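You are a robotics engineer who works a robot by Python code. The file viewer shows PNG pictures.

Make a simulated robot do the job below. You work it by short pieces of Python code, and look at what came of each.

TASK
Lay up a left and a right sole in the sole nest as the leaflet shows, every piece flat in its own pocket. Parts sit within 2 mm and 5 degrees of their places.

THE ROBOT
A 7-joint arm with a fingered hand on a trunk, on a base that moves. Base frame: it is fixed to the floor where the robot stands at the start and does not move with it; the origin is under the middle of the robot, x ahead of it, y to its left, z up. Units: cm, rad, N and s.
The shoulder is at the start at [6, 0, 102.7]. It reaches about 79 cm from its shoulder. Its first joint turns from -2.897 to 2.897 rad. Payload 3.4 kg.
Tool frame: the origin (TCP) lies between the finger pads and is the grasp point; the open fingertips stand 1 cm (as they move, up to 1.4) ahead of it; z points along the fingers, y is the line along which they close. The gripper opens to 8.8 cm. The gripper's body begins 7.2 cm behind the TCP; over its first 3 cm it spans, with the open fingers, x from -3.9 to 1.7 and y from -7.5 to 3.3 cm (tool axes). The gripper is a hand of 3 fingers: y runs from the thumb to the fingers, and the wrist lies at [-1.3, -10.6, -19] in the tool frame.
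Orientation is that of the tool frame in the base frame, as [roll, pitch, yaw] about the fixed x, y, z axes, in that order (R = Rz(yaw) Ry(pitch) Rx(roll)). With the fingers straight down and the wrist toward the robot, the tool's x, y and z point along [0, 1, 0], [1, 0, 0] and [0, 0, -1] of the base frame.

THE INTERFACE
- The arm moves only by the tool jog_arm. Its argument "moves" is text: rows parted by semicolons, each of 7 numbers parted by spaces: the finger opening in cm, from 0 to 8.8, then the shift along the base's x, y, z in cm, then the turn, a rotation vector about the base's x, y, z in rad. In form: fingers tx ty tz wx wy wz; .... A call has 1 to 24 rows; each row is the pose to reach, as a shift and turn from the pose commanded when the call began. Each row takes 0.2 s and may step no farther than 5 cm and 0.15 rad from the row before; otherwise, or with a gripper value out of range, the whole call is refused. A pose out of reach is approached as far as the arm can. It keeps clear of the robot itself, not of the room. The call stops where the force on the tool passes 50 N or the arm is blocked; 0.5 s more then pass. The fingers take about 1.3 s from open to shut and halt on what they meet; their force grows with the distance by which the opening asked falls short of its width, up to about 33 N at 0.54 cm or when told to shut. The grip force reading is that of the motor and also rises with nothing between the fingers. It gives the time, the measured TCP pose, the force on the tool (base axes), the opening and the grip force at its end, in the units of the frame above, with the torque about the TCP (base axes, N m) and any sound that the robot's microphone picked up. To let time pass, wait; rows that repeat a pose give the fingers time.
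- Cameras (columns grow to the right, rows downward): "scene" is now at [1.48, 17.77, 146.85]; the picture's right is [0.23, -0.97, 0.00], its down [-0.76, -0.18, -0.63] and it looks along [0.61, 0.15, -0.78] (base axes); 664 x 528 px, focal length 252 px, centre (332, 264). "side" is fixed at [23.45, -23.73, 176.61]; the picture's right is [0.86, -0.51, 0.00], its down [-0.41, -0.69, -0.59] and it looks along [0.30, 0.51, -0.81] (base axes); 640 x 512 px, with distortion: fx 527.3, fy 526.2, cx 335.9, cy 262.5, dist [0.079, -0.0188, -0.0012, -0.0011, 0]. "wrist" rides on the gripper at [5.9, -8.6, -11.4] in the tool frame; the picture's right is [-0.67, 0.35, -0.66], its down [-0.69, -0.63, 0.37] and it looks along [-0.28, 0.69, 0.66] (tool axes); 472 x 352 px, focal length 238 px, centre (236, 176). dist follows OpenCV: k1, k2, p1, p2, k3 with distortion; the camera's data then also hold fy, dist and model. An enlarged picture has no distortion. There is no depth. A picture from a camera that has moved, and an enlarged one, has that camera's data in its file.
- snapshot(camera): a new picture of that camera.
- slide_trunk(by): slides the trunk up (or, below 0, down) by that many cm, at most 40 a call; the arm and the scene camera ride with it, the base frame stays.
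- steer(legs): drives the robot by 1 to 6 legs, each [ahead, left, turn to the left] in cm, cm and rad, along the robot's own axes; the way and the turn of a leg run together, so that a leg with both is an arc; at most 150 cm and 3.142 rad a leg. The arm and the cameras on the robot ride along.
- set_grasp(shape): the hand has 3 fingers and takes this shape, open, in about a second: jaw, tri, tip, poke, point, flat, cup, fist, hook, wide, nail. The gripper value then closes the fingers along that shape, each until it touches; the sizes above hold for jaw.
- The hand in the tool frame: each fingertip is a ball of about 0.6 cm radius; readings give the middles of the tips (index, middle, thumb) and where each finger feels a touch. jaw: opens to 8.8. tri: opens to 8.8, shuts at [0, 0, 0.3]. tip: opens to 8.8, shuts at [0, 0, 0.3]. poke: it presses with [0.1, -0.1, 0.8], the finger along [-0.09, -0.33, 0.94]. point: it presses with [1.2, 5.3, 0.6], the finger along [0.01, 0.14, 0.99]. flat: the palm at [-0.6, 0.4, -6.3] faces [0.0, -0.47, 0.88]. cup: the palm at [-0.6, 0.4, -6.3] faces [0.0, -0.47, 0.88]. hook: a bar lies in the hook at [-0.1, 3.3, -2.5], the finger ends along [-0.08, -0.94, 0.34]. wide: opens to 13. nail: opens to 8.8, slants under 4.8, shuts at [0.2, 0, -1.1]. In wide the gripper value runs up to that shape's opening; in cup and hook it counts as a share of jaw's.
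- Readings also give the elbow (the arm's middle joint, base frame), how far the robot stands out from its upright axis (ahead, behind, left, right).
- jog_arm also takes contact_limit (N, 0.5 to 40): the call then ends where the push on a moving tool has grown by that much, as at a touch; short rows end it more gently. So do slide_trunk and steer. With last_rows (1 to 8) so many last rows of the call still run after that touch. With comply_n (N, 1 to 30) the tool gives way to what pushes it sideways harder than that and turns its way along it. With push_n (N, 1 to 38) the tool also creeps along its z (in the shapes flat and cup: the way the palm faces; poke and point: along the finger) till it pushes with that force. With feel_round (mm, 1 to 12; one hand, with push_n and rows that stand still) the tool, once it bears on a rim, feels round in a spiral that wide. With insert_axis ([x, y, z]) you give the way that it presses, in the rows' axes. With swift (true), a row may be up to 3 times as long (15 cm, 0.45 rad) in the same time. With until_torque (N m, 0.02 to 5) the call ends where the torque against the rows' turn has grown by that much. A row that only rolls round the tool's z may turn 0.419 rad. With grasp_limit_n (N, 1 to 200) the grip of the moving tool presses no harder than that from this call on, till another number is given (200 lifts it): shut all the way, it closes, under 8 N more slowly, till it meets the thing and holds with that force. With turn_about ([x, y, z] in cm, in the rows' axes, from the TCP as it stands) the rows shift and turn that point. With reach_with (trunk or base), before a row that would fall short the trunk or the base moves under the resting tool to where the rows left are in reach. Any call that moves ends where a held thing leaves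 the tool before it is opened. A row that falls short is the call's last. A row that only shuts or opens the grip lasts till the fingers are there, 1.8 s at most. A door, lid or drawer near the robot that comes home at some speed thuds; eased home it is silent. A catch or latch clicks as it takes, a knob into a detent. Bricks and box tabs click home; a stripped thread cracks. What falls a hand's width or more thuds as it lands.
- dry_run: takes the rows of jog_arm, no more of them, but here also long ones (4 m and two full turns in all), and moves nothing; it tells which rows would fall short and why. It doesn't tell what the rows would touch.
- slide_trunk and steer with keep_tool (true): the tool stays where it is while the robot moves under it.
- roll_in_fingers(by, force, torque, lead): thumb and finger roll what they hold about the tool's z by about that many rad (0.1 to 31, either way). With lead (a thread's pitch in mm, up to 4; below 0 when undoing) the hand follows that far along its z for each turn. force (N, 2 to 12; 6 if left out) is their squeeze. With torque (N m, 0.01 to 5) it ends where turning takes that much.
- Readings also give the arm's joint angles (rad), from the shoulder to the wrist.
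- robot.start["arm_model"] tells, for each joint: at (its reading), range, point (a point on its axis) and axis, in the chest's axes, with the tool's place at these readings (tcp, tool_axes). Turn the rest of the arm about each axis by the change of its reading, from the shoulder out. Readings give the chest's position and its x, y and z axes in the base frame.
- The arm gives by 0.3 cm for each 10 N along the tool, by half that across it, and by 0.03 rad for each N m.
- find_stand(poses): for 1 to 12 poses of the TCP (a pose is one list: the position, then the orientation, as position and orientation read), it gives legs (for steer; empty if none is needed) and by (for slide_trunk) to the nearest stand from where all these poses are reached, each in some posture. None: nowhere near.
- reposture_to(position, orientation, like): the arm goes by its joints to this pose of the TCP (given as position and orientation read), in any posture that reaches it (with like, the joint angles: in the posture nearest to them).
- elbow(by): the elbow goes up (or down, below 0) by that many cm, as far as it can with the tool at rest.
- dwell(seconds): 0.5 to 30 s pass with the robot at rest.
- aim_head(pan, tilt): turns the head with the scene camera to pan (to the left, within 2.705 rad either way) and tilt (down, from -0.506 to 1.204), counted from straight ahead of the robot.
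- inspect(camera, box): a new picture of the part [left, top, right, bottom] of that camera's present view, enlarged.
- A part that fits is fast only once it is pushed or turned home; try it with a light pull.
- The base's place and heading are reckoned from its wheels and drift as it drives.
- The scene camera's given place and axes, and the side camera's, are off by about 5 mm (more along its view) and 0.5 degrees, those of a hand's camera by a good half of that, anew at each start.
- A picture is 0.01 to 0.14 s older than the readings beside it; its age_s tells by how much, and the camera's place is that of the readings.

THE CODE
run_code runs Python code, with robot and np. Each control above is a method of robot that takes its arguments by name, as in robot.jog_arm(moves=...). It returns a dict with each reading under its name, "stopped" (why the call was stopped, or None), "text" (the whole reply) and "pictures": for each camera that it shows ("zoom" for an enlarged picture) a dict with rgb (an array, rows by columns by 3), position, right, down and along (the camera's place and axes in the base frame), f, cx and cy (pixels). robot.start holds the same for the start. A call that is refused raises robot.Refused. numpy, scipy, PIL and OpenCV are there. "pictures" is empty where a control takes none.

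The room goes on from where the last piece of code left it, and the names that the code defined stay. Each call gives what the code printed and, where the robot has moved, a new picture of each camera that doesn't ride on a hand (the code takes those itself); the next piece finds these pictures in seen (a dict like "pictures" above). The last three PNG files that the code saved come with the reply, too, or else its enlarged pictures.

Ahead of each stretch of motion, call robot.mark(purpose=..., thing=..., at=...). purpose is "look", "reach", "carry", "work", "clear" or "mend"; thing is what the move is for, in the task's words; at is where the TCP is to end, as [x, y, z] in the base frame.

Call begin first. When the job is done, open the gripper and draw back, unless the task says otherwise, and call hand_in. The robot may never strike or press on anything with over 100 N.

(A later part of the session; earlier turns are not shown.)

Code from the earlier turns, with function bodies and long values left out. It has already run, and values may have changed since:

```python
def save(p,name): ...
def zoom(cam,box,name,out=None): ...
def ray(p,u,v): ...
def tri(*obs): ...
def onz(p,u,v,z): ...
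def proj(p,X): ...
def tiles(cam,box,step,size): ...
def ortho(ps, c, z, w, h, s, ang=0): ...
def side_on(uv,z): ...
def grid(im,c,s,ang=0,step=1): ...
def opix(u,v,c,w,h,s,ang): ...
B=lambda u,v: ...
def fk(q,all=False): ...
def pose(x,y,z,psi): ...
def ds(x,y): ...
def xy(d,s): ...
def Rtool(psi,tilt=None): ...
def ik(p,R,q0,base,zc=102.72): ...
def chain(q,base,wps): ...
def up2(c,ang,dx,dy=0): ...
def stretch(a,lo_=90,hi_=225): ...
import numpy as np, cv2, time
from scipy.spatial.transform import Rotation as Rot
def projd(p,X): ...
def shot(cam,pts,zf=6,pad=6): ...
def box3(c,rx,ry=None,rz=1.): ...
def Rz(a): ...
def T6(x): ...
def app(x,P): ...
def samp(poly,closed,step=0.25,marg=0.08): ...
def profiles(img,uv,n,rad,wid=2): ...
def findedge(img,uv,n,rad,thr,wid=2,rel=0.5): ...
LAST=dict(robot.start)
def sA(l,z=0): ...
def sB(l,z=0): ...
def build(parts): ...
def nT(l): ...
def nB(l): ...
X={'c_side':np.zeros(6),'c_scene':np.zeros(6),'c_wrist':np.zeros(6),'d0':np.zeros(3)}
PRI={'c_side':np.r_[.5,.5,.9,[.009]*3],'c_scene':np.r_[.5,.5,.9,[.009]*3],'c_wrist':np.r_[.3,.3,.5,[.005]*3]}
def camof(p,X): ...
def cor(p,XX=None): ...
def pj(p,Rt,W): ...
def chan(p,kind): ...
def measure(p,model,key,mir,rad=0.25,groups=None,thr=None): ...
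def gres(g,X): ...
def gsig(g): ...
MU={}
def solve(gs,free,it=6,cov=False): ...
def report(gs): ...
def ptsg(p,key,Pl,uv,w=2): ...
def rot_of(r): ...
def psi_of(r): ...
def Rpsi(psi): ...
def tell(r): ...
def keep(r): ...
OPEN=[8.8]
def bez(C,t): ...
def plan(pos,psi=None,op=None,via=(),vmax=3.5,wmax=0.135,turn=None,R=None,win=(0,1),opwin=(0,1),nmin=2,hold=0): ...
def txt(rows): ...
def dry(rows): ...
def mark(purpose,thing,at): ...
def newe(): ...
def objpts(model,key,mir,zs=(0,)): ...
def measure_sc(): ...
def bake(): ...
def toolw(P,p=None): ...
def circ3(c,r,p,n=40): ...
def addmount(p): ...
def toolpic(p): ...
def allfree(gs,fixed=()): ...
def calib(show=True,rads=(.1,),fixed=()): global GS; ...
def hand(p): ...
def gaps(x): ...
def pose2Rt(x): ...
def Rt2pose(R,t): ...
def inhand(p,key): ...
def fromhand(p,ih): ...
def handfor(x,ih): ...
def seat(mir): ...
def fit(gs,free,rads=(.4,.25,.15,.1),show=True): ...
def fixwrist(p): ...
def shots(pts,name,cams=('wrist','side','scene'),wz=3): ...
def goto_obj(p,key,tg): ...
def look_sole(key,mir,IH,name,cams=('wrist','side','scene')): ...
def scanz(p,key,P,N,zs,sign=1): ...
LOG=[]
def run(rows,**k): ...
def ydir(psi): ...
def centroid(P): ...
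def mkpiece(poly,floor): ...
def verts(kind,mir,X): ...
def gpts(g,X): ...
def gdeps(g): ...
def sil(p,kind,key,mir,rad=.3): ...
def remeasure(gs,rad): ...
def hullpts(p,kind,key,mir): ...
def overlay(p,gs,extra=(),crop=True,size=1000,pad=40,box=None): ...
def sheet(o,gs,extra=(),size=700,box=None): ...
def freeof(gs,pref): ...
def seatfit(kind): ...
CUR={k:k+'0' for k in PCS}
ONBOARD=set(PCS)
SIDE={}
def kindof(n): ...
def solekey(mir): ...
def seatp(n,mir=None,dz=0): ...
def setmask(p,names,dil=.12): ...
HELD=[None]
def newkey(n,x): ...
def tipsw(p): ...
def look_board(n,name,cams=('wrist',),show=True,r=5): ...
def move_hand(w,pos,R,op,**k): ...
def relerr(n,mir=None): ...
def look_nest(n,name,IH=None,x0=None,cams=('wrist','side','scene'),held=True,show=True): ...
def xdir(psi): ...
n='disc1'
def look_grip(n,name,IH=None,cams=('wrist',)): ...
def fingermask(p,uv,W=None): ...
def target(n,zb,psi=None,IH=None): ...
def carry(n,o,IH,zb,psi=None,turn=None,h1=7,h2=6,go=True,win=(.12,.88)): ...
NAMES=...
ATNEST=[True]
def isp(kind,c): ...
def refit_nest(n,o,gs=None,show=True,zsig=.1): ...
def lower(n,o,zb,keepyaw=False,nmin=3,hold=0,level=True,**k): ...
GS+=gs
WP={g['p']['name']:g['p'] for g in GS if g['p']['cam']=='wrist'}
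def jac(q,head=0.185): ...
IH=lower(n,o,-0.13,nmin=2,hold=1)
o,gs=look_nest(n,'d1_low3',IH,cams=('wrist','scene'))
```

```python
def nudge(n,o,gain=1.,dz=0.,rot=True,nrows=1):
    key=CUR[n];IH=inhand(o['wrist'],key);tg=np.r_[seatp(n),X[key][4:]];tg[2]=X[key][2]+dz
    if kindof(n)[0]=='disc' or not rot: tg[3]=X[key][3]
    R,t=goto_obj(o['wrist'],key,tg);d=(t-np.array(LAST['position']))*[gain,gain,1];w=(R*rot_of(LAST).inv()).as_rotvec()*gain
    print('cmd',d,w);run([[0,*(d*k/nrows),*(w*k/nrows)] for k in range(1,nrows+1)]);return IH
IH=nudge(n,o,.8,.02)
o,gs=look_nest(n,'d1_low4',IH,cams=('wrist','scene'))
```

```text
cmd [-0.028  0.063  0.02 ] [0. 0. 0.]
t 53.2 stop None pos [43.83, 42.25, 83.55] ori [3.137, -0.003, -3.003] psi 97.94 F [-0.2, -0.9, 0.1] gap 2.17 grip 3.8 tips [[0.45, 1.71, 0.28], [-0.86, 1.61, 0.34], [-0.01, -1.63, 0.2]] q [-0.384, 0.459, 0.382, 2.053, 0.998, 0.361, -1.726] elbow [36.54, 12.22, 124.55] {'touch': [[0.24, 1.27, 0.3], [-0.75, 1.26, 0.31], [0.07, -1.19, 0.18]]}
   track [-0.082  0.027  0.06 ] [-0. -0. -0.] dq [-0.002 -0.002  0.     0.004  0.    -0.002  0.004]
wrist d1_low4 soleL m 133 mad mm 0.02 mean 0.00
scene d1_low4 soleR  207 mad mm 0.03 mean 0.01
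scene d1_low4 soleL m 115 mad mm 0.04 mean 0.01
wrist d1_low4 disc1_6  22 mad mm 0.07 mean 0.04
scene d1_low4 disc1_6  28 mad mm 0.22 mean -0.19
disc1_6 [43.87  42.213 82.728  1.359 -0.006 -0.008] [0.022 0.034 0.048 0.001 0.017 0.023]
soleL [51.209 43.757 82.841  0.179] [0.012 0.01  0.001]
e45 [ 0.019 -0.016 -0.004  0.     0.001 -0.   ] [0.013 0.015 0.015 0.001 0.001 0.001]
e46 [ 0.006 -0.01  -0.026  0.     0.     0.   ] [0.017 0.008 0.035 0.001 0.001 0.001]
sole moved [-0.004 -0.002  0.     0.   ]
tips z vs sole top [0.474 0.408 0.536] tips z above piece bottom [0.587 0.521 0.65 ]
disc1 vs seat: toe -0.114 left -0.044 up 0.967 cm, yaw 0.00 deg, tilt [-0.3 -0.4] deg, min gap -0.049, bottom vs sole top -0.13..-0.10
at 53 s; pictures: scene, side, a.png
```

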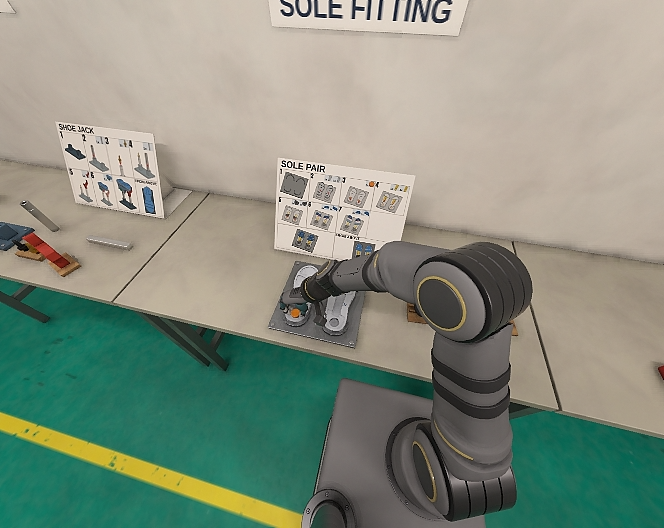

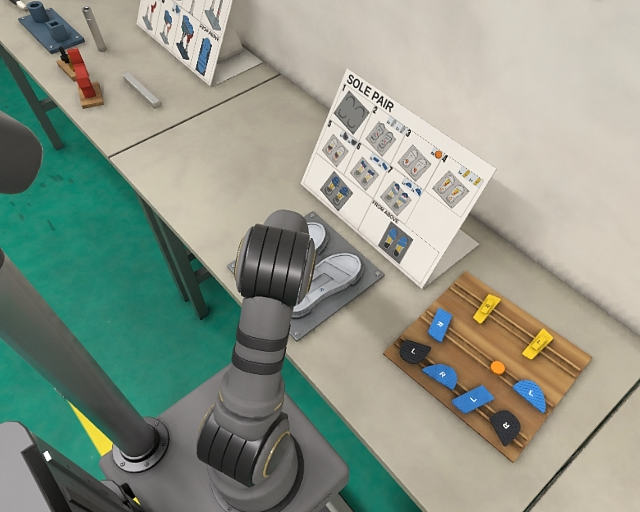

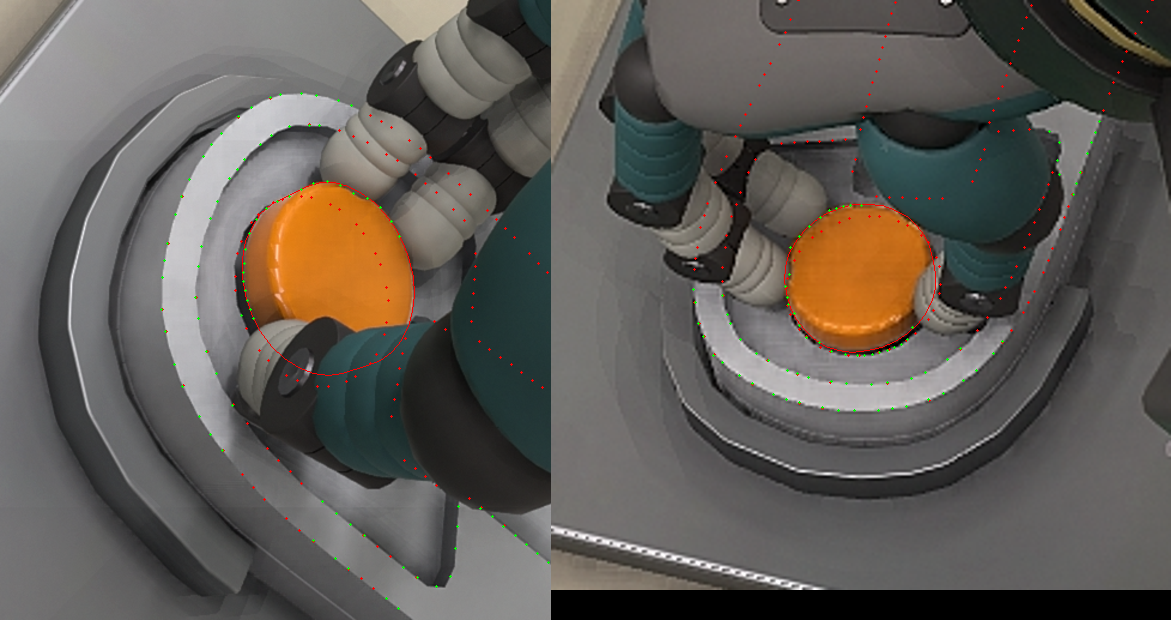

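```python
IH=inhand(o['wrist'],CUR[n]);h0=hand(o['wrist'])[1]
r=keep(robot.dwell(seconds=0.5))
o,gs=look_nest(n,'d1_low5',IH,cams=('wrist','scene'));print(hand(o['wrist'])[1]-h0)
```

```text
t 53.7 stop None pos [43.84, 42.26, 83.55] ori [3.137, -0.003, -3.003] psi 97.94 F [-0.8, 0.0, -0.3] gap 2.17 grip 3.4 tips [[0.45, 1.71, 0.28], [-0.86, 1.61, 0.34], [-0.01, -1.63, 0.2]] q [-0.384, 0.459, 0.382, 2.053, 0.998, 0.361, -1.726] elbow [36.54, 12.22, 124.55] {'touch': [[0.32, 1.24, 0.34], [-0.63, 1.13, 0.24], [0.1, -1.24, 0.26]]}
wrist d1_low5 soleL m 133 mad mm 0.02 mean 0.01
scene d1_low5 soleR  207 mad mm 0.03 mean 0.01
scene d1_low5 soleL m 117 mad mm 0.04 mean 0.02
wrist d1_low5 disc1_7  23 mad mm 0.07 mean 0.06
scene d1_low5 disc1_7  29 mad mm 0.37 mean -0.28
disc1_7 [43.865 42.199 82.737  1.359 -0.006 -0.01 ] [0.022 0.034 0.049 0.001 0.016 0.023]
soleL [51.208 43.755 82.841  0.179] [0.012 0.01  0.001]
e47 [ 0.012 -0.02  -0.004  0.     0.    -0.   ] [0.013 0.015 0.015 0.001 0.001 0.001]
e48 [ 0.015 -0.014 -0.025 -0.     0.     0.   ] [0.017 0.008 0.035 0.001 0.001 0.001]
sole moved [-0.001 -0.001  0.     0.   ]
tips z vs sole top [0.475 0.409 0.537] tips z above piece bottom [0.579 0.513 0.642]
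disc1 vs seat: toe -0.121 left -0.055 up 0.975 cm, yaw 0.00 deg, tilt [-0.4 -0.6] deg, min gap -0.059, bottom vs sole top -0.12..-0.09
[-0.002  0.001  0.001]
at 54 s; pictures: scene, side, a.png
```

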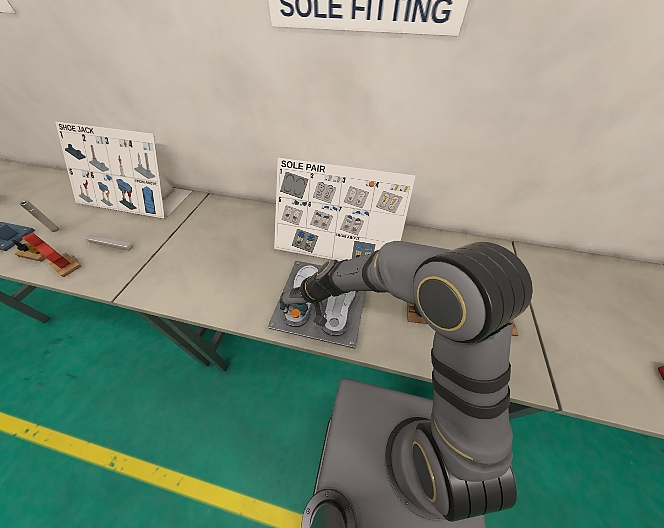

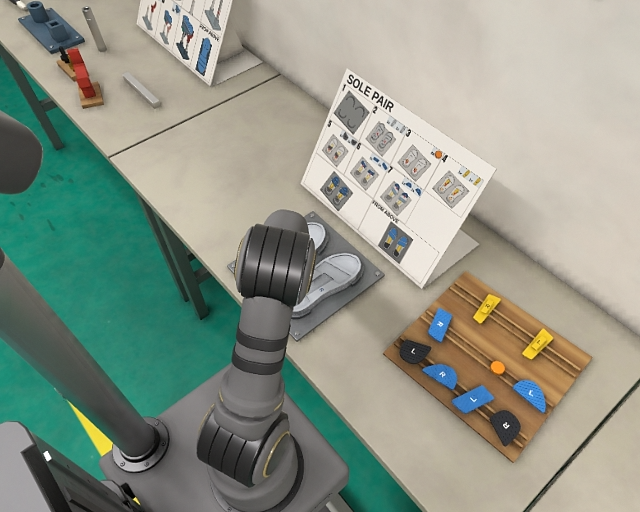

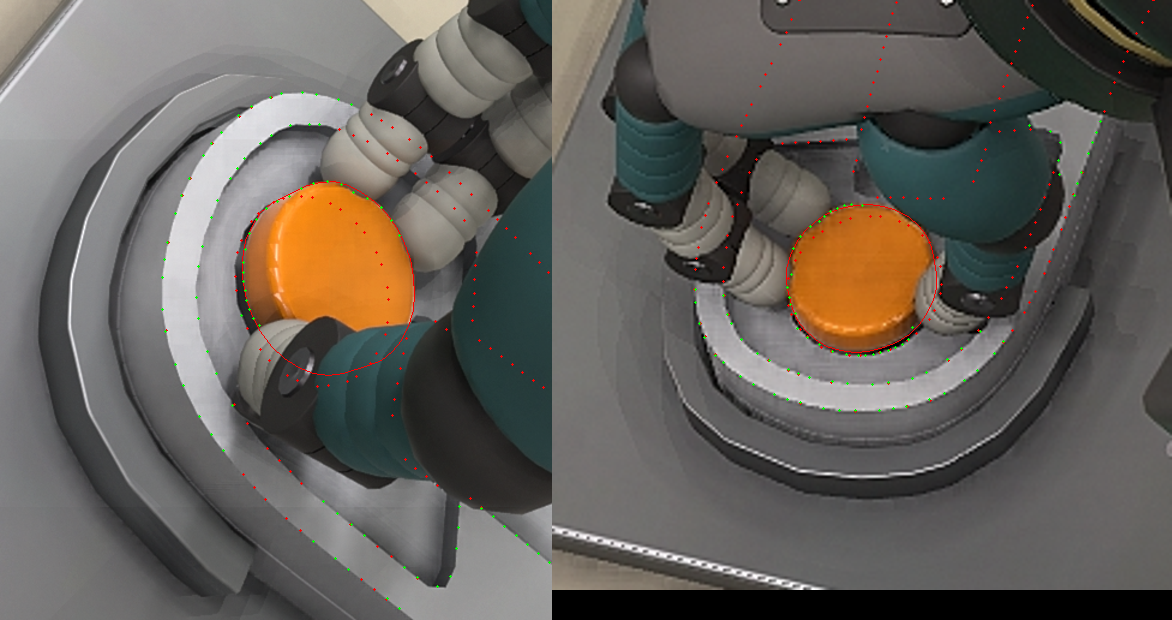

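```python
import gc
allw={}
for x in gc.get_objects():
    if isinstance(x,dict) and x.get('cam')=='wrist' and 'e' in x and 'name' in x and 'rgb' in x: allw[x['name']]=x
print(list(allw))
known={43.3:np.array([71.022,4.537,84.067]),44.5:None}
CMDp=np.zeros(3);CMDR=Rot.identity()
disc={49.9:[43.914,42.327,83.633],51.3:[44.03,42.465,82.709],52.0:[44.059,42.361,82.735],52.6:[44.013,42.201,82.675],53.2:[43.87,42.213,82.728]}
offs=hand(o['wrist'])[1]-np.array(disc[53.2])
for b,rows,a,k in LOG:
    if a['time_s']<41: continue
    CMDp=CMDp+rows[-1][1:4];CMDR=Rot.from_rotvec(rows[-1][4:])*CMDR
    h=np.array(disc[a['time_s']])+offs if a['time_s'] in disc else known.get(a['time_s'])
    print(a['time_s'],'reading-cmd',np.array(a['position'])-CMDp,'cam-cmd',None if h is None else h-CMDp,'rot',(CMDR.inv()*rot_of(a)).as_euler('xyz'))
print()
CMDp2=np.zeros(3);CMDR2=Rot.identity()
for b,rows,a,k in LOG:
    if a['time_s']>41: continue
    CMDp2=CMDp2+rows[-1][1:4];CMDR2=Rot.from_rotvec(rows[-1][4:])*CMDR2
    print(a['time_s'],'reading-cmd',np.array(a['position'])-CMDp2,'rot',(CMDR2.inv()*rot_of(a)).as_euler('xyz'),k)
```

```text
['d1_low5', 'wrist_nest', 'A_L', 'L_hover', 'L2', 'L_hover2', 'L_grip', 'L_lift', 'L_nest', 'L_nest2', 'L_nest3', 'L_nest4', 'board_A', 'R_hover', 'R_nest', 'R_nest3', 'R_seated', 'R_nest2', 'B_board', 'd1_hover', 'd1_low', 'd1_grip']
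43.3 reading-cmd [61.846  1.663 90.989] cam-cmd [61.848  1.64  91.006] rot [-3.14  -0.002  0.785]
44.5 reading-cmd [61.794  1.643 90.884] cam-cmd None rot [ 3.141 -0.007  0.79 ]
45.9 reading-cmd [61.794  1.643 90.924] cam-cmd None rot [ 3.139 -0.007  0.79 ]
49.9 reading-cmd [61.745  1.611 90.953] cam-cmd [61.832  1.629 90.964] rot [-3.14  -0.006  0.786]
51.3 reading-cmd [61.802  1.872 90.894] cam-cmd [61.885  1.819 90.931] rot [-3.14  -0.008  0.786]
52.0 reading-cmd [61.873  1.992 91.011] cam-cmd [61.965  1.894 90.955] rot [-3.14  -0.006  0.786]
52.6 reading-cmd [61.954  1.851 90.855] cam-cmd [62.     1.813 90.918] rot [-3.14  -0.006  0.786]
53.2 reading-cmd [61.872  1.878 90.915] cam-cmd [61.885  1.762 90.951] rot [-3.14  -0.006  0.786]

17.4 reading-cmd [48.862 43.303 83.39 ] rot [-3.138  0.052 -2.96 ] {}
18.8 reading-cmd [48.852 43.213 83.44 ] rot [-3.138  0.052 -2.96 ] {'contact_limit': 5}
19.9 reading-cmd [48.862 43.183 83.4  ] rot [-3.138  0.052 -2.96 ] {}
24.2 reading-cmd [48.88  43.236 83.37 ] rot [ 3.14   0.056 -2.968] {}
25.5 reading-cmd [48.97  43.141 83.497] rot [ 3.135  0.051 -2.965] {}
27.0 reading-cmd [48.97  43.131 83.497] rot [ 3.135  0.051 -2.965] {'grasp_limit_n': 20}
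31.7 reading-cmd [48.941 43.359 83.427] rot [-3.141  0.057 -2.966] {}
32.8 reading-cmd [48.923 43.22  83.393] rot [-3.141  0.05  -2.97 ] {}
34.3 reading-cmd [48.893 43.26  83.453] rot [ 3.138  0.057 -2.969] {'contact_limit': 5}
34.8 reading-cmd [49.053 43.16  83.673] rot [ 3.138  0.057 -2.969] {}
36.0 reading-cmd [49.043 43.34  83.503] rot [ 3.138  0.057 -2.969] {}
38.2 reading-cmd [48.973 43.15  83.443] rot [ 3.139  0.053 -2.971] {}
at 54 s; pictures: none, as the robot has not moved
```

```python
CMD={'p':CMDp.copy(),'R':CMDR}
ERRP=[np.array(v) for v in([61.848,1.64,91.006],[61.81,1.70,90.91],[61.832,1.629,90.964],[61.885,1.819,90.931],[61.965,1.894,90.955],[62.,1.813,90.918],[61.885,1.762,90.951],)]
ERRR=[CMD['R'].inv()*hand(o['wrist'])[0]]
ERRR+=[Rot.from_euler('xyz',v) for v in([-3.14,-0.002,0.785],[3.141,-0.007,0.79],[3.141,-0.005,0.782])]
NEWR=[False]
def run(rows,**k):
    rows=[list(np.round(r,4)) for r in rows]
    b=dict(LAST);r=robot.jog_arm(moves=txt(rows),**k);OPEN[0]=rows[-1][0];keep(r);LOG.append((b,np.array(rows),dict(LAST),k))
    CMD['p']=CMD['p']+rows[-1][1:4];CMD['R']=Rot.from_rotvec(rows[-1][4:])*CMD['R']
    if np.abs(rows[-1][4:]).max()>0: NEWR[0]=True
    return r
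def meanp(): return np.mean(ERRP[-14:],0)
def meanR(): return Rot.concatenate(ERRR[-12:]).mean()
def note_err(w):
    R,t=hand(w);e=t-CMD['p'];print('landing error',e-meanp(),'rot',(R*(CMD['R']*meanR()).inv()).as_rotvec());ERRP.append(e)
    if NEWR[0]: ERRR.append(CMD['R'].inv()*R);NEWR[0]=False
RHO=[.25]
def aim(pos,R=None,rho=None):
    """shift and turn to command so that the true tool pose lands at pos, R"""
    m=meanp();rho=RHO[0] if rho is None else rho;d=np.array(pos)-(CMD['p']+m+rho*(ERRP[-1]-m))
    return d,(Rot.identity() if R is None else R*(CMD['R']*meanR()).inv())
def path(pos,R=None,op=None,via=(),rho=0,**k):
    d,dR=aim(pos,R,rho);p0=np.array(LAST['position']);off=p0+d-np.array(pos)
    return plan(p0+d,R=dR*rot_of(LAST),op=op,via=[np.array(v)+off for v in via],**k)
def nudge(n,o,zb=None,rot=False,nrows=1):
    key=CUR[n];w=o['wrist'];IH=inhand(w,key);x=X[key]
    tg=np.r_[seatp(n),x[4:]];tg[2]=x[2] if zb is None else target(n,zb)[2]
    if kindof(n)[0]=='disc' or not rot: tg[3]=x[3]
    if rot=='level': tg[4:]=0
    Rh,th=handfor(tg,IH);d,dR=aim(th,Rh if rot else None);wv=dR.as_rotvec()
    print('cmd',d,wv);f=lambda k:min(1,1.6*k/nrows)
    run([[0,d[0]*f(k),d[1]*f(k),d[2]*k/nrows,*(wv*f(k))] for k in range(1,nrows+1)]);return IH
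IH=nudge(n,o,-.13)
o,gs=look_nest(n,'d1_low6',IH,cams=('wrist','scene'));note_err(o['wrist'])
```

```text
cmd [ 0.105  0.084 -0.023] [0. 0. 0.]
t 54.5 stop None pos [43.87, 42.29, 83.56] ori [3.136, -0.005, -3.006] psi 97.77 F [0.4, -0.4, 0.7] gap 2.17 grip 3.6 tips [[0.45, 1.71, 0.28], [-0.86, 1.61, 0.34], [-0.01, -1.63, 0.2]] q [-0.389, 0.463, 0.379, 2.044, 0.993, 0.363, -1.721] elbow [36.49, 12.37, 124.71] {'touch': [[0.29, 1.24, 0.33], [-0.7, 1.17, 0.3], [0.1, -1.21, 0.22]]}
wrist d1_low6 soleL m 135 mad mm 0.02 mean -0.00
scene d1_low6 soleR  213 mad mm 0.03 mean 0.01
scene d1_low6 soleL m 118 mad mm 0.03 mean 0.00
wrist d1_low6 disc1_8  21 mad mm 0.08 mean -0.02
scene d1_low6 disc1_8  26 mad mm 0.09 mean 0.03
disc1_8 [43.963 42.344 82.726  1.357 -0.003 -0.001] [0.022 0.034 0.049 0.001 0.017 0.023]
soleL [51.209 43.756 82.841  0.178] [0.012 0.01  0.001]
e49 [ 0.054  0.031 -0.033  0.     0.     0.   ] [0.013 0.014 0.015 0.001 0.001 0.001]
e50 [ 0.009 -0.009 -0.021 -0.     0.     0.   ] [0.017 0.008 0.035 0.001 0.001 0.001]
sole moved [ 0.001  0.001  0.    -0.001]
tips z vs sole top [0.467 0.399 0.528] tips z above piece bottom [0.582 0.515 0.644]
disc1 vs seat: toe 0.000 left 0.060 up 0.964 cm, yaw 0.00 deg, tilt [-0.2 -0.1] deg, min gap 0.018, bottom vs sole top -0.12..-0.11
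landing error [-0.015  0.064  0.018] rot [-0.001  0.002 -0.002]
at 54 s; pictures: scene, side, a.png
```

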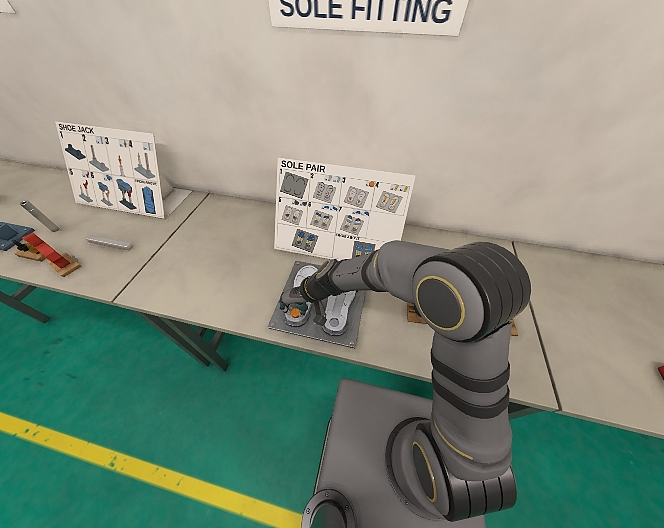

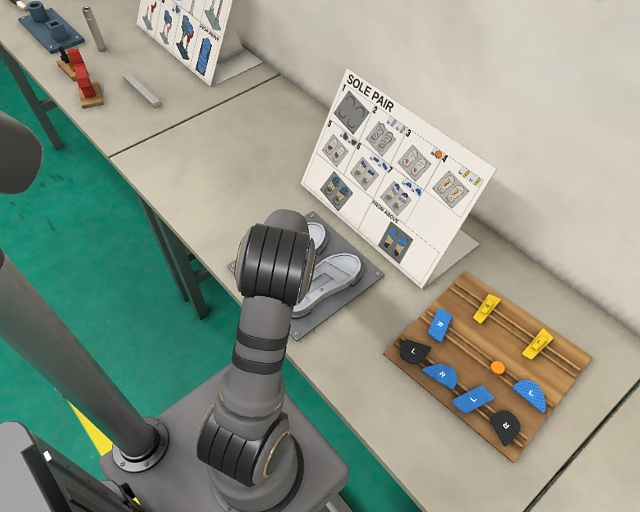

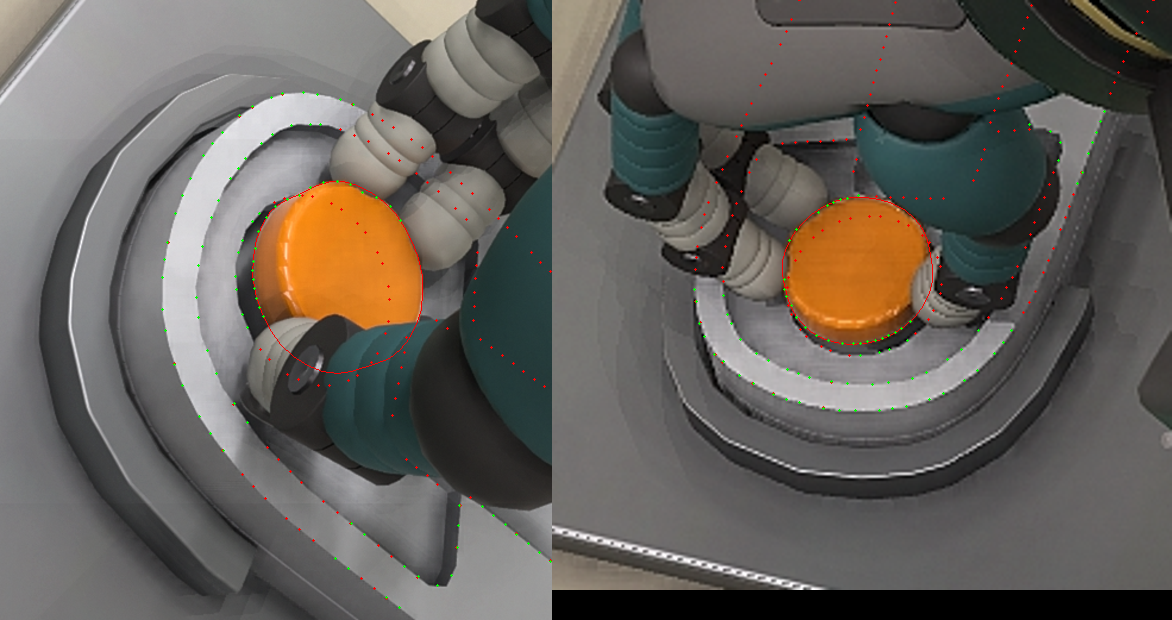

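```python
GS+=gs
mark('clear',NAMES[n],np.array(LAST['position'])+[0,0,3])
r=run([[3.0,0,0,0,0,0,0]])
o2=shots(box3(seatp(n)[:3]+[0,0,.8],5.5),'d1_rel',('wrist','scene'),wz=4)
k=newkey(n,np.r_[seatp(n),0,0])
g=[sil(p,'disc',k,0,.15) for p in o2.values()]
sheet(o2,g,size=700,box=box3(seatp(n)[:3]+[0,0,.8],2.6,rz=.5)).save('a.png')
```

```text
t 55.9 stop None pos [43.88, 42.32, 83.6] ori [3.135, -0.003, -3.004] psi 97.88 F [0.0, 0.1, 0.6] gap 2.96 grip 0.1 tips [[0.49, 2.06, 0.3], [-0.91, 2.0, 0.31], [-0.03, -2.06, 0.18]] q [-0.389, 0.463, 0.379, 2.044, 0.993, 0.363, -1.719] elbow [36.37, 12.37, 124.8] {'touch': [[0.93, 2.14, 0.8], None, [0.27, -2.39, 0.82]]}
at 56 s; pictures: scene, side, a.png
```

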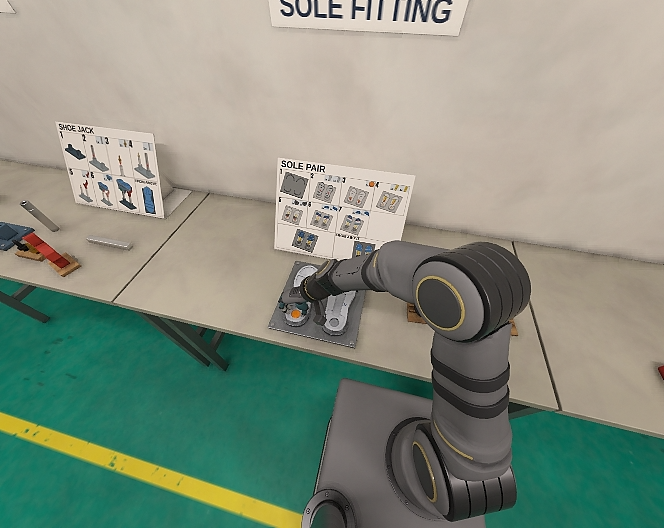

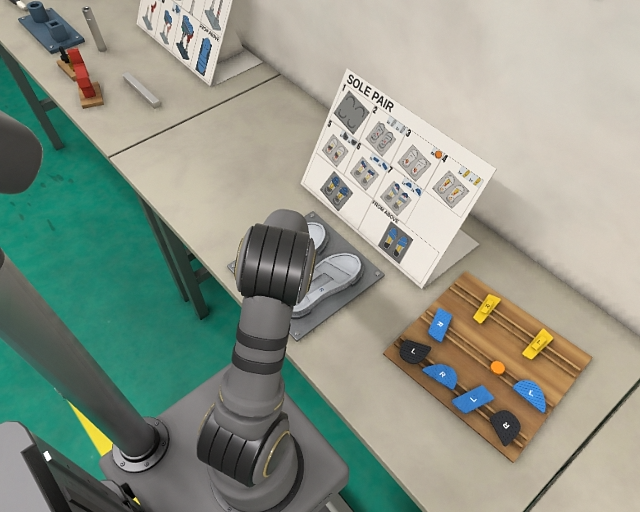

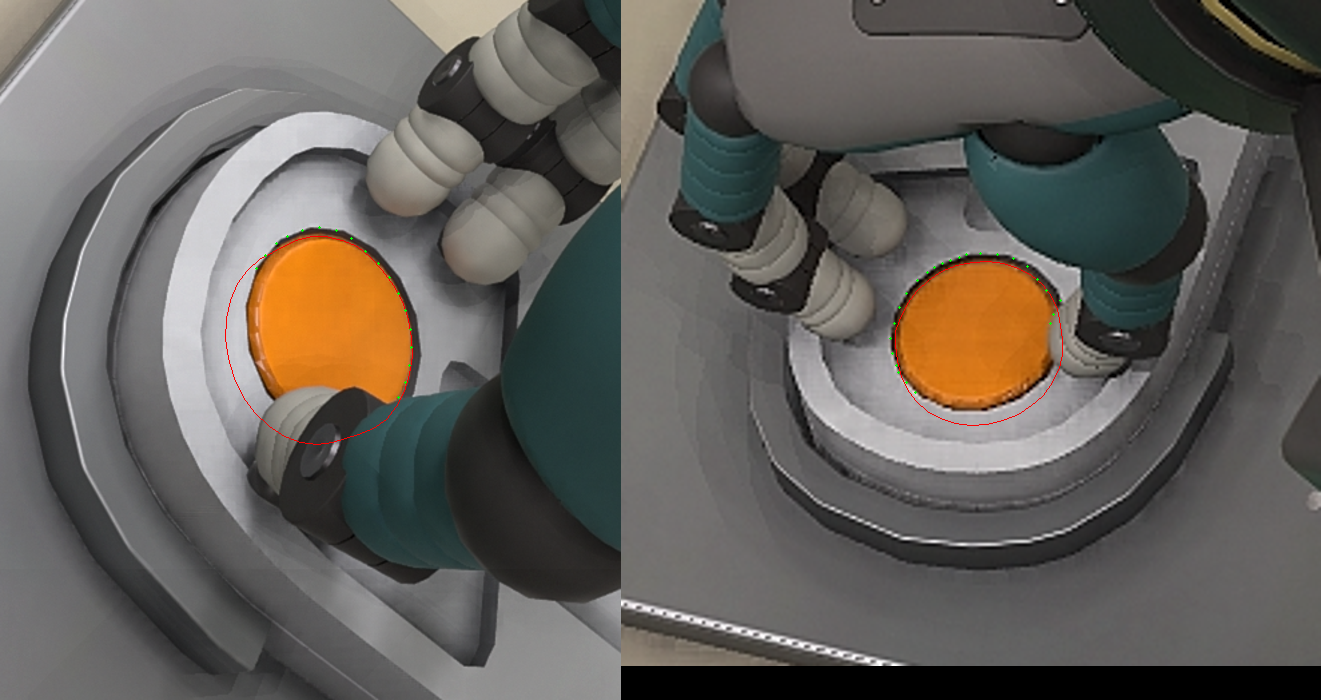

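```python
HELD[0]=None
def approach(n,gp_,psi,op,h1=8,h2=6,hov=1.6,turn=None,go=True,cams=('wrist',),win=(.12,.88)):
    p0=np.array(LAST['position']);t=gp_+[0,0,hov]
    if turn is not None:
        a=(psi-psi_of(LAST)+180)%360-180;turn=a+360*round((turn-a)/360)
    rows=path(t,Rpsi(psi),op,via=[p0+[0,0,h1],t+[0,0,h2]],win=win,opwin=(.15,.7),vmax=3.8,turn=turn);print(len(rows),'rows');d=dry(rows)
    if not(go and 'every row' in d['text']): return None,None
    mark('reach',NAMES[n],gp_);run(rows);ATNEST[0]=False
    o,gs=look_board(n,n+'_hover',cams);note_err(o['wrist']);sheet(o,gs,[tipsw(o['wrist'])],size=700,box=box3(X[CUR[n]][:3],4.5)).save('a.png');GS.extend(gs)
    return o,gs
n='disc2';psi=20;gp_=X[CUR[n]][:3]+0.1*xdir(psi)+0.08*ydir(psi)*-1+[0,0,1.03]
o,gs=approach(n,gp_,psi,3.7)
```

```text
18 rows
every row is in reach
fingertips at the last pose, as now bent (base frame): [[74.3, -0.3, 83.7], [74.8, -1.7, 83.7], [70.7, -2.2, 83.8]]
t 60.2 stop None pos [72.46, -1.37, 84.08] ori [-3.14, 0.002, 1.917] psi 19.84 F [0.3, 0.8, 0.2] gap 3.7 grip 0.0 tips [[0.55, 2.45, 0.28], [-0.99, 2.53, 0.27], [-0.04, -2.48, 0.25]] q [0.305, 0.524, -0.145, 1.881, 1.199, 0.436, -1.621] elbow [40.6, 0.99, 123.72] {}
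wrist disc2_hover toeL0 m 48 mad mm 0.02 mean -0.02
wrist disc2_hover ballL0 m 54 mad mm 0.04 mean -0.03
wrist disc2_hover disc20  26 mad mm 0.05 mean -0.03
e53 [ 0.009 -0.032 -0.083  0.     0.     0.001] [0.013 0.008 0.02  0.001 0.001 0.001]
hand [72.484 -1.596 83.984] reading-hand [-0.024  0.226  0.096] tips z above piece bottom [2.319 2.332 2.363]
landing error [-0.15  -0.069 -0.023] rot [-0.003  0.002 -0.001]
at 60 s; pictures: scene, side, a.png
```

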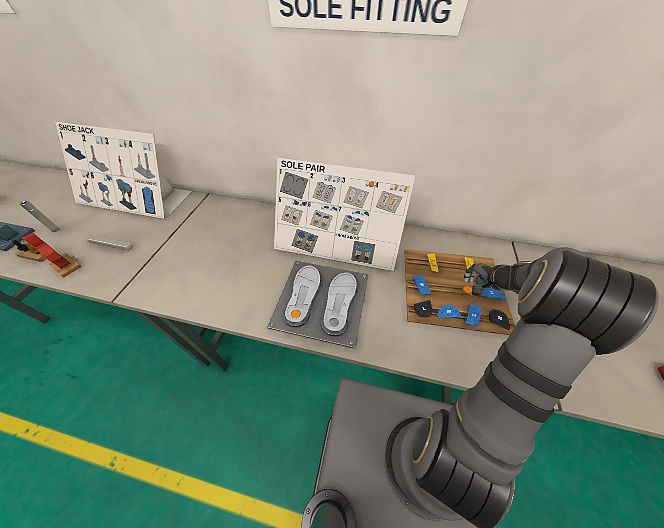

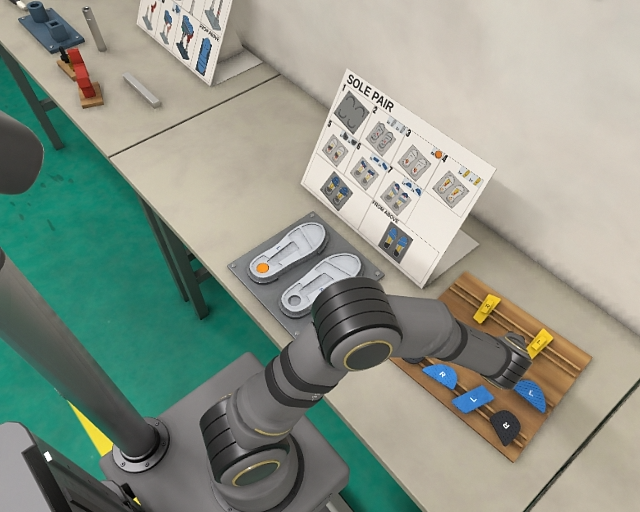

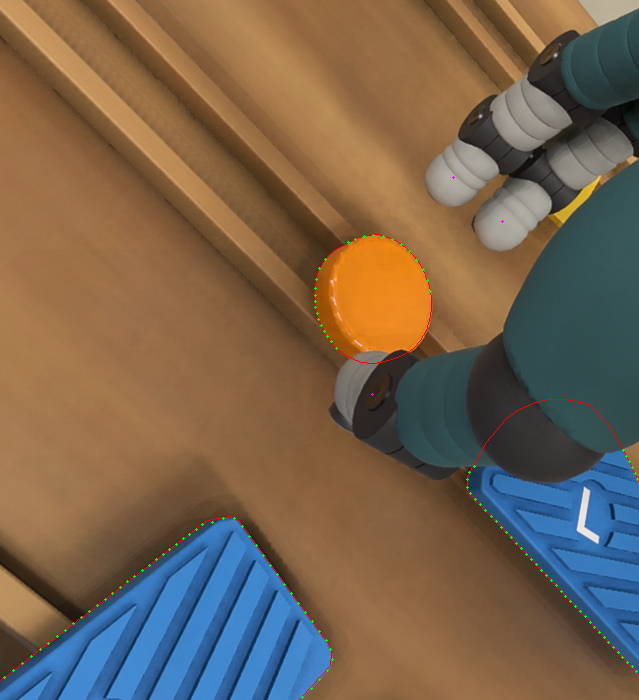

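```python
ERRX=[np.array([71,4.5])]*2+[np.array([44,42.])]*6+[np.array([72.5,-1.6])];assert len(ERRX)==len(ERRP)
def meanp(pos=None):
    pos=np.array(LAST['position'] if pos is None else pos)[:2];w=np.exp(-np.linalg.norm(np.array(ERRX)-pos,axis=1)/35)*0.97**np.arange(len(ERRX))[::-1]
    return (np.array(ERRP)*w[:,None]).sum(0)/w.sum()
def note_err(w):
    R,t=hand(w);e=t-CMD['p'];print('landing error',e-meanp(),'rot',(R*(CMD['R']*meanR()).inv()).as_rotvec());ERRP.append(e);ERRX.append(t[:2])
    if NEWR[0]: ERRR.append(CMD['R'].inv()*R);NEWR[0]=False
def aim(pos,R=None,rho=None):
    m=meanp(pos);rho=RHO[0] if rho is None else rho;d=np.array(pos)-(CMD['p']+m+rho*(ERRP[-1]-m))
    return d,(Rot.identity() if R is None else R*(CMD['R']*meanR()).inv())
def grip(n,gp_,op,force=4):
    run(path(gp_,None,op,vmax=1.,nmin=3,rho=RHO[0]));run([[0,0,0,0,0,0,0]]*2,grasp_limit_n=force);ATNEST[0]=False
    o,gs,IH=look_grip(n,n+'_grip');note_err(o['wrist']);return o,gs,IH
def carry(n,o,IH,zb,psi=None,turn=None,h1=7,h2=6,go=True,win=(.12,.88)):
    tg=target(n,zb,psi,IH);R,t=handfor(tg,IH);p0=np.array(LAST['position'])
    if turn is not None:
        a=np.degrees((R*rot_of(LAST).inv()).as_rotvec()[2]);turn=a+360*round((turn-a)/360)
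    rows=path(t,R,0,via=[p0+[0,0,h1],t+[0,0,h2]],vmax=3.6,win=win,turn=turn);print(len(rows),'rows to',t);d=dry(rows)
    if go and 'every row' in d['text']:
        mark('carry',NAMES[n],t-[0,0,zb]);ATNEST[0]=True;return run(rows)
o,gs,IH=grip(n,gp_,3.5)
print(LAST.get('touch'))
```

```text
t 61.4 stop None pos [72.66, -1.5, 82.48] ori [-3.141, 0.002, 1.92] psi 20.01 F [-0.5, -0.3, -0.5] gap 3.65 grip 0.0 tips [[0.55, 2.45, 0.28], [-0.99, 2.43, 0.25], [-0.06, -2.41, 0.27]] q [0.335, 0.565, -0.11, 1.876, 1.258, 0.41, -1.693] elbow [41.55, 0.06, 123.04] {}
t 63.0 stop None pos [72.65, -1.51, 82.5] ori [-3.141, 0.002, 1.92] psi 20.01 F [-0.2, -0.1, 0.7] gap 2.04 grip 2.5 tips [[0.51, 1.47, 0.44], [-1.02, 1.53, 0.3], [-0.02, -1.76, 0.2]] q [0.335, 0.565, -0.11, 1.876, 1.258, 0.41, -1.693] elbow [41.4, 0.43, 123.03] {'touch': [[0.33, 1.07, 0.39], [-0.84, 1.1, 0.39], [0.02, -1.45, 0.38]]}
wrist disc2_grip toeL0 m 53 mad mm 0.02 mean -0.01
wrist disc2_grip ballL0 m 48 mad mm 0.02 mean -0.02
wrist disc2_grip disc2_10  17 mad mm 0.05 mean 0.00
disc2_10 [72.572 -1.663 81.377 -0.    -0.     0.   ] [0.023 0.018 0.02  0.001 0.01  0.009]
e54 [-0.065 -0.025 -0.032  0.     0.    -0.   ] [0.015 0.011 0.021 0.001 0.001 0.001]
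moved [-0.172 -0.069 -0.     0.   ] in hand [-0.082 -0.093  1.043] tips z above piece bottom [0.599 0.743 0.844]
landing error [-0.026 -0.03   0.007] rot [-0.002 -0.    -0.   ]
[[0.33, 1.07, 0.39], [-0.84, 1.1, 0.39], [0.02, -1.45, 0.38]]
at 63 s; pictures: scene, side, a.png
```

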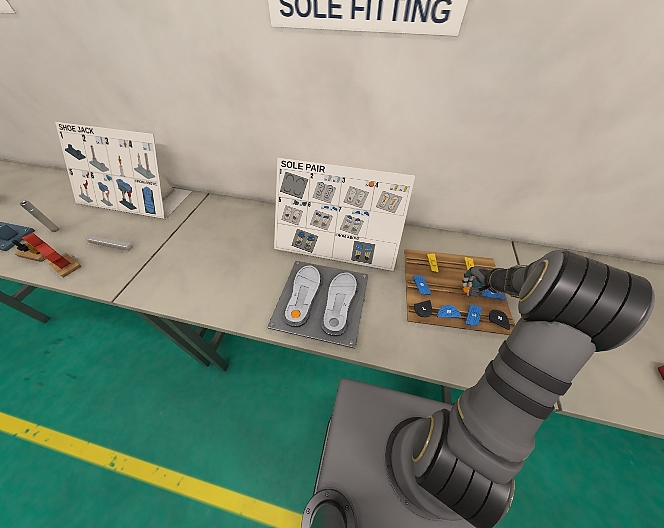

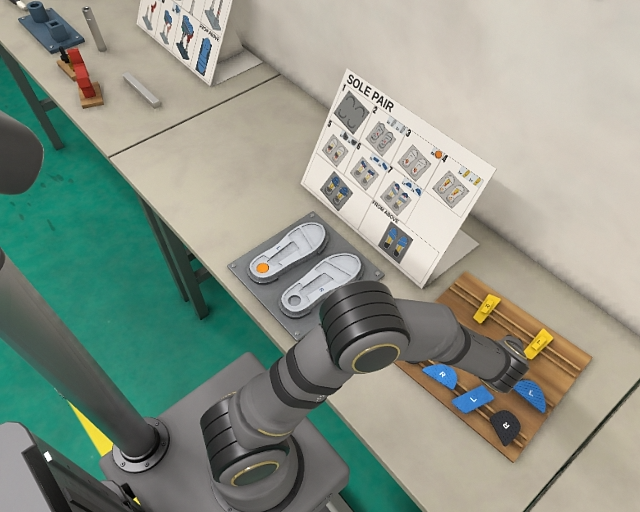

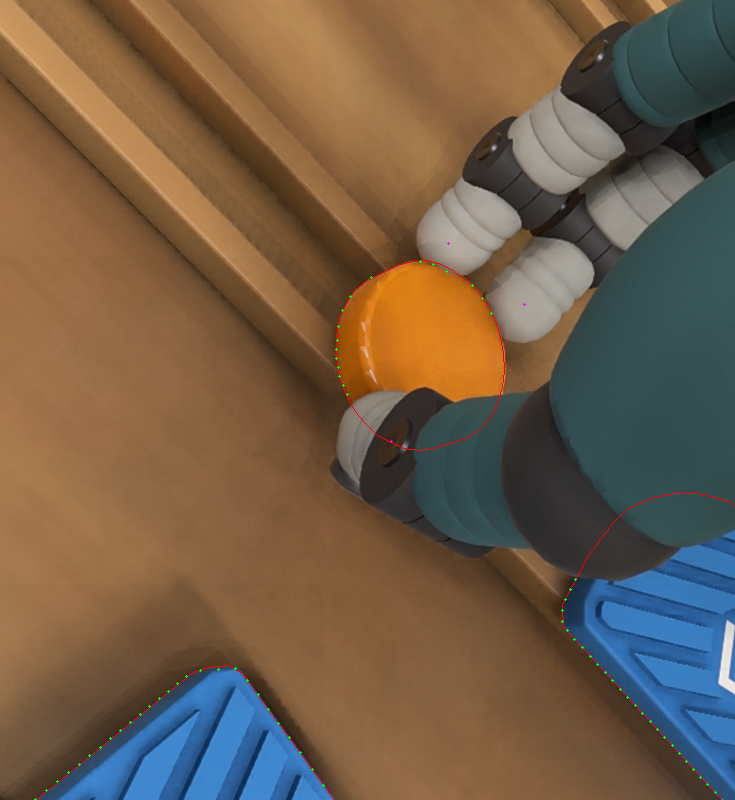

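```python
def liftcheck(n,IH,dz=1.2):
    kind,m=kindof(n);mark('carry',NAMES[n],seatp(n)[:3]+[0,0,1.5]);run([[0,0,0,dz*f,0,0,0] for f in(.3,.7,1)])
    o=shots(box3(np.array(LAST['position'])-[0,0,1],5),n+'_lift',('wrist',),wz=4);w=o['wrist'];w['usemask']=True
    key=newkey(n,fromhand(w,IH));PRI[key]=np.array([99.,99,.05,.001 if kind=='disc' else 99,.05,.05]);MU[key]=X[key].copy()
    g=sil(w,kind,key,m,.3);print('before refit',end=' ');report([g])
    gp=fit([g],{key:None},rads=(.3,.15,.1));I2=inhand(w,key);print('in hand change',I2[1]-IH[1],np.degrees((I2[0]*IH[0].inv()).as_rotvec()))
    sheet(o,gp,[tipsw(w)],size=800,box=box3(X[key][:3],3.5)).save('b.png');return o,I2,len(gp[0]['uv']) if gp else 0
SIDE[n]=0
o,I2,k=liftcheck(n,IH)
if k>10 and np.linalg.norm(I2[1]-IH[1])<.15:
    r=carry(n,o,IH,0.5,psi=98,h1=5)
    if r: o,gs=look_nest(n,'d2_nest',IH,cams=('wrist','scene'));note_err(o['wrist'])
```

```text
t 64.6 stop stopped in row 3: the held thing left the tool; the commanded pose is now the measured one pos [72.83, -1.51, 83.65] ori [-3.141, 0.002, 1.92] psi 20.01 F [0.5, 0.7, -0.2] gap 0.61 grip 0.0 tips [[0.5, 0.89, 0.4], [-0.89, 0.88, 0.38], [0.0, -1.17, 0.34]] q [0.312, 0.539, -0.136, 1.873, 1.206, 0.429, -1.628] elbow [41.1, 0.81, 123.19] {}
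before refit wrist disc2_lift disc2_11  3 mad mm 1.40 mean 0.67
wrist disc2_lift disc2_11  4 mad mm 0.35 mean 0.04
disc2_11 [71.914 -1.82  82.591 -0.    -0.011  0.006] [0.062 0.048 0.05  0.001 0.049 0.05 ]
in hand change [ 0.118 -0.851  0.004] [ 0.486 -0.456 -0.001]
at 65 s; pictures: scene, side, b.png
```

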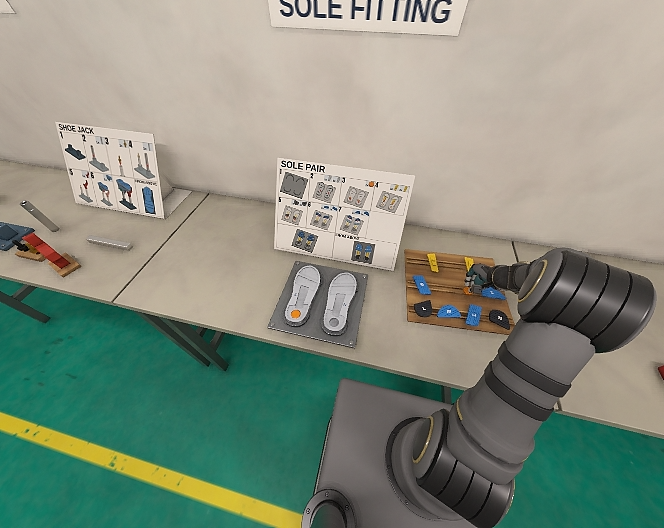

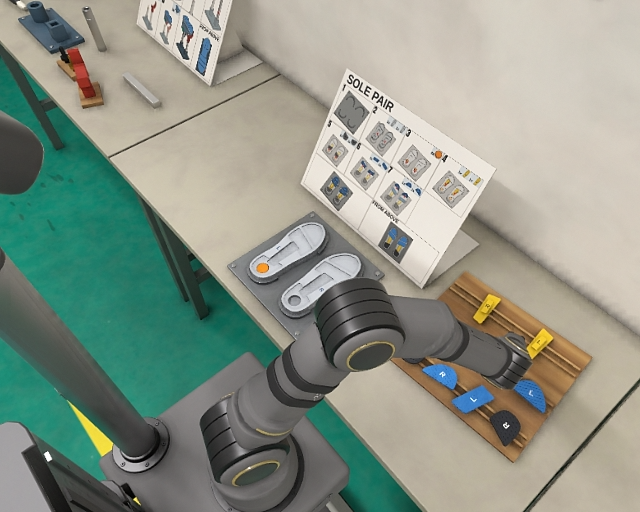

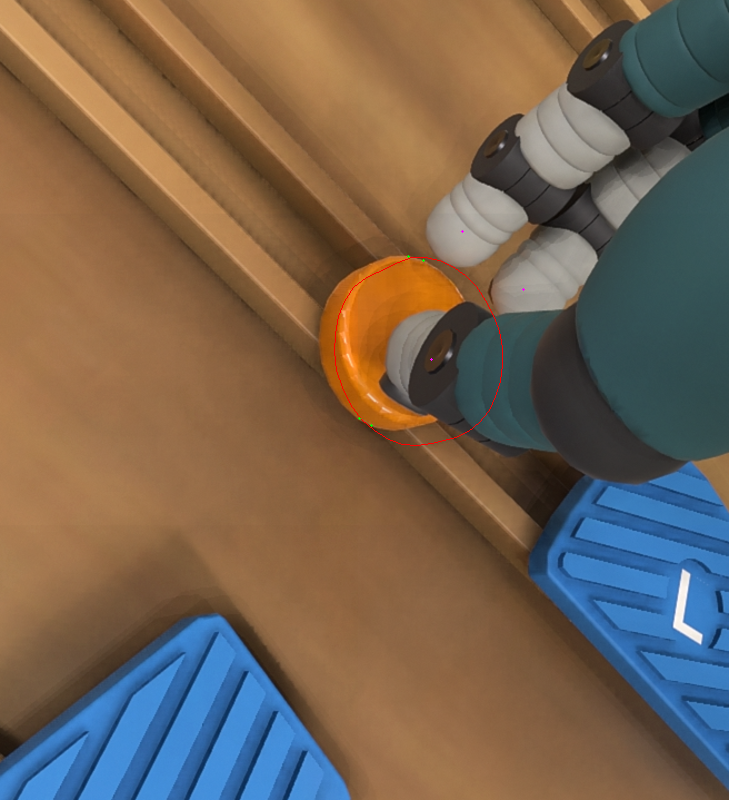

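```python
X['disc2b']=X['disc2_10'][:4].copy();PRI['disc2b']=np.array([99.,99,.01,.001]);MU['disc2b']=X['disc2b'].copy();CUR[n]='disc2b';ONBOARD.add(n);HELD[0]=None;SIDE.pop(n)
w=o['wrist'];gs=[sil(w,kindof(k)[0],CUR[k],kindof(k)[1],.3) for k in ONBOARD if k!=n];gs=[g for g in gs if g is not None and len(g['uv'])>12]
gs=fit(gs,{w['e']:None},rads=(.3,.15,.1));gp=fit([sil(w,'disc','disc2b',0,.3)],{'disc2b':[0,1]},rads=(.3,.15,.1))
sheet(o,gs+gp,[tipsw(w)],size=700,box=box3(X['disc2b'][:3],3.5)).save('a.png')
def rebase(w):
    R,t=hand(w);print('reading-hand',np.array(LAST['position'])-t)
    CMD['p']=t-meanp();CMD['R']=R*meanR().inv();ERRP.append(t-CMD['p']);ERRX.append(t[:2])
rebase(w)
```

```text
wrist disc2_lift toeL0 m 89 mad mm 0.03 mean -0.02
wrist disc2_lift ballL0 m 50 mad mm 0.03 mean -0.03
e55 [-0.079 -0.048 -0.061  0.     0.     0.   ] [0.012 0.009 0.019 0.001 0.001 0.001]
wrist disc2_lift disc2b  29 mad mm 0.03 mean -0.01
disc2b [72.431 -1.813 81.377 -0.   ] [0.008 0.008]
reading-hand [0.096 0.065 0.075]
at 65 s; pictures: a.png
```

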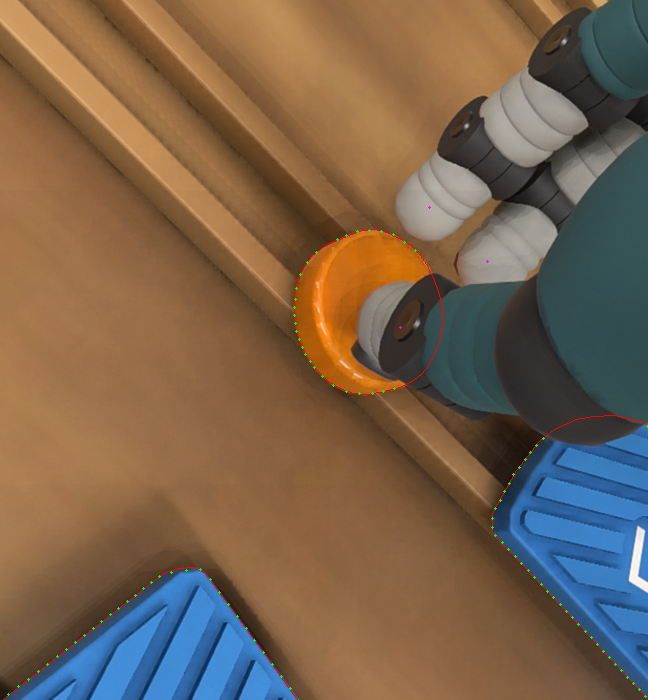

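```python
gp_=X[CUR[n]][:3]+0.1*xdir(psi)+[0,0,.87]
mark('mend',NAMES[n],gp_)
run([[3.6,0,0,0,0,0,0]])
o,gs,IH=grip(n,gp_,3.6);print(LAST.get('touch'))
```

```text
t 65.7 stop None pos [72.83, -1.51, 83.65] ori [-3.141, 0.002, 1.92] psi 20.01 F [-0.2, 0.3, -0.3] gap 3.39 grip 0.1 tips [[0.51, 2.4, 0.44], [-1.03, 2.4, 0.45], [-0.02, -2.32, 0.36]] q [0.312, 0.539, -0.136, 1.873, 1.206, 0.429, -1.63] elbow [41.1, 0.81, 123.19] {}
t 66.9 stop None pos [72.36, -1.48, 82.18] ori [-3.14, 0.0, 1.919] psi 19.95 F [0.0, 0.0, 0.1] gap 3.39 grip 0.1 tips [[0.51, 2.4, 0.44], [-1.03, 2.4, 0.45], [-0.02, -2.32, 0.36]] q [0.347, 0.564, -0.099, 1.887, 1.272, 0.407, -1.716] elbow [41.35, 0.27, 123.09] {}
t 68.3 stop None pos [72.4, -1.53, 82.18] ori [-3.14, 0.001, 1.921] psi 20.07 F [-0.2, 0.3, -0.4] gap 2.07 grip 3.7 tips [[0.54, 1.54, 0.27], [-1.03, 1.67, 0.27], [-0.08, -1.76, 0.32]] q [0.347, 0.565, -0.101, 1.883, 1.271, 0.408, -1.712] elbow [41.62, 0.2, 123.02] {'touch': [[0.3, 1.2, 0.26], [-0.73, 1.16, 0.42], [-0.04, -1.18, 0.28]]}
wrist disc2_grip toeL0 m 50 mad mm 0.01 mean -0.00
wrist disc2_grip ballL0 m 52 mad mm 0.03 mean -0.01
wrist disc2_grip disc2_12  19 mad mm 0.06 mean 0.00
disc2_12 [72.574 -1.893 81.377  0.    -0.    -0.001] [0.023 0.016 0.02  0.001 0.01  0.009]
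e56 [-0.007 -0.07  -0.02   0.     0.    -0.001] [0.016 0.011 0.023 0.001 0.001 0.001]
moved [ 0.143 -0.08   0.     0.   ] in hand [-0.227  0.087  0.863] tips z above piece bottom [0.589 0.591 0.546]
landing error [ 0.019  0.012 -0.007] rot [0.001 0.001 0.001]
[[0.3, 1.2, 0.26], [-0.73, 1.16, 0.42], [-0.04, -1.18, 0.28]]
at 68 s; pictures: scene, side, a.png
```

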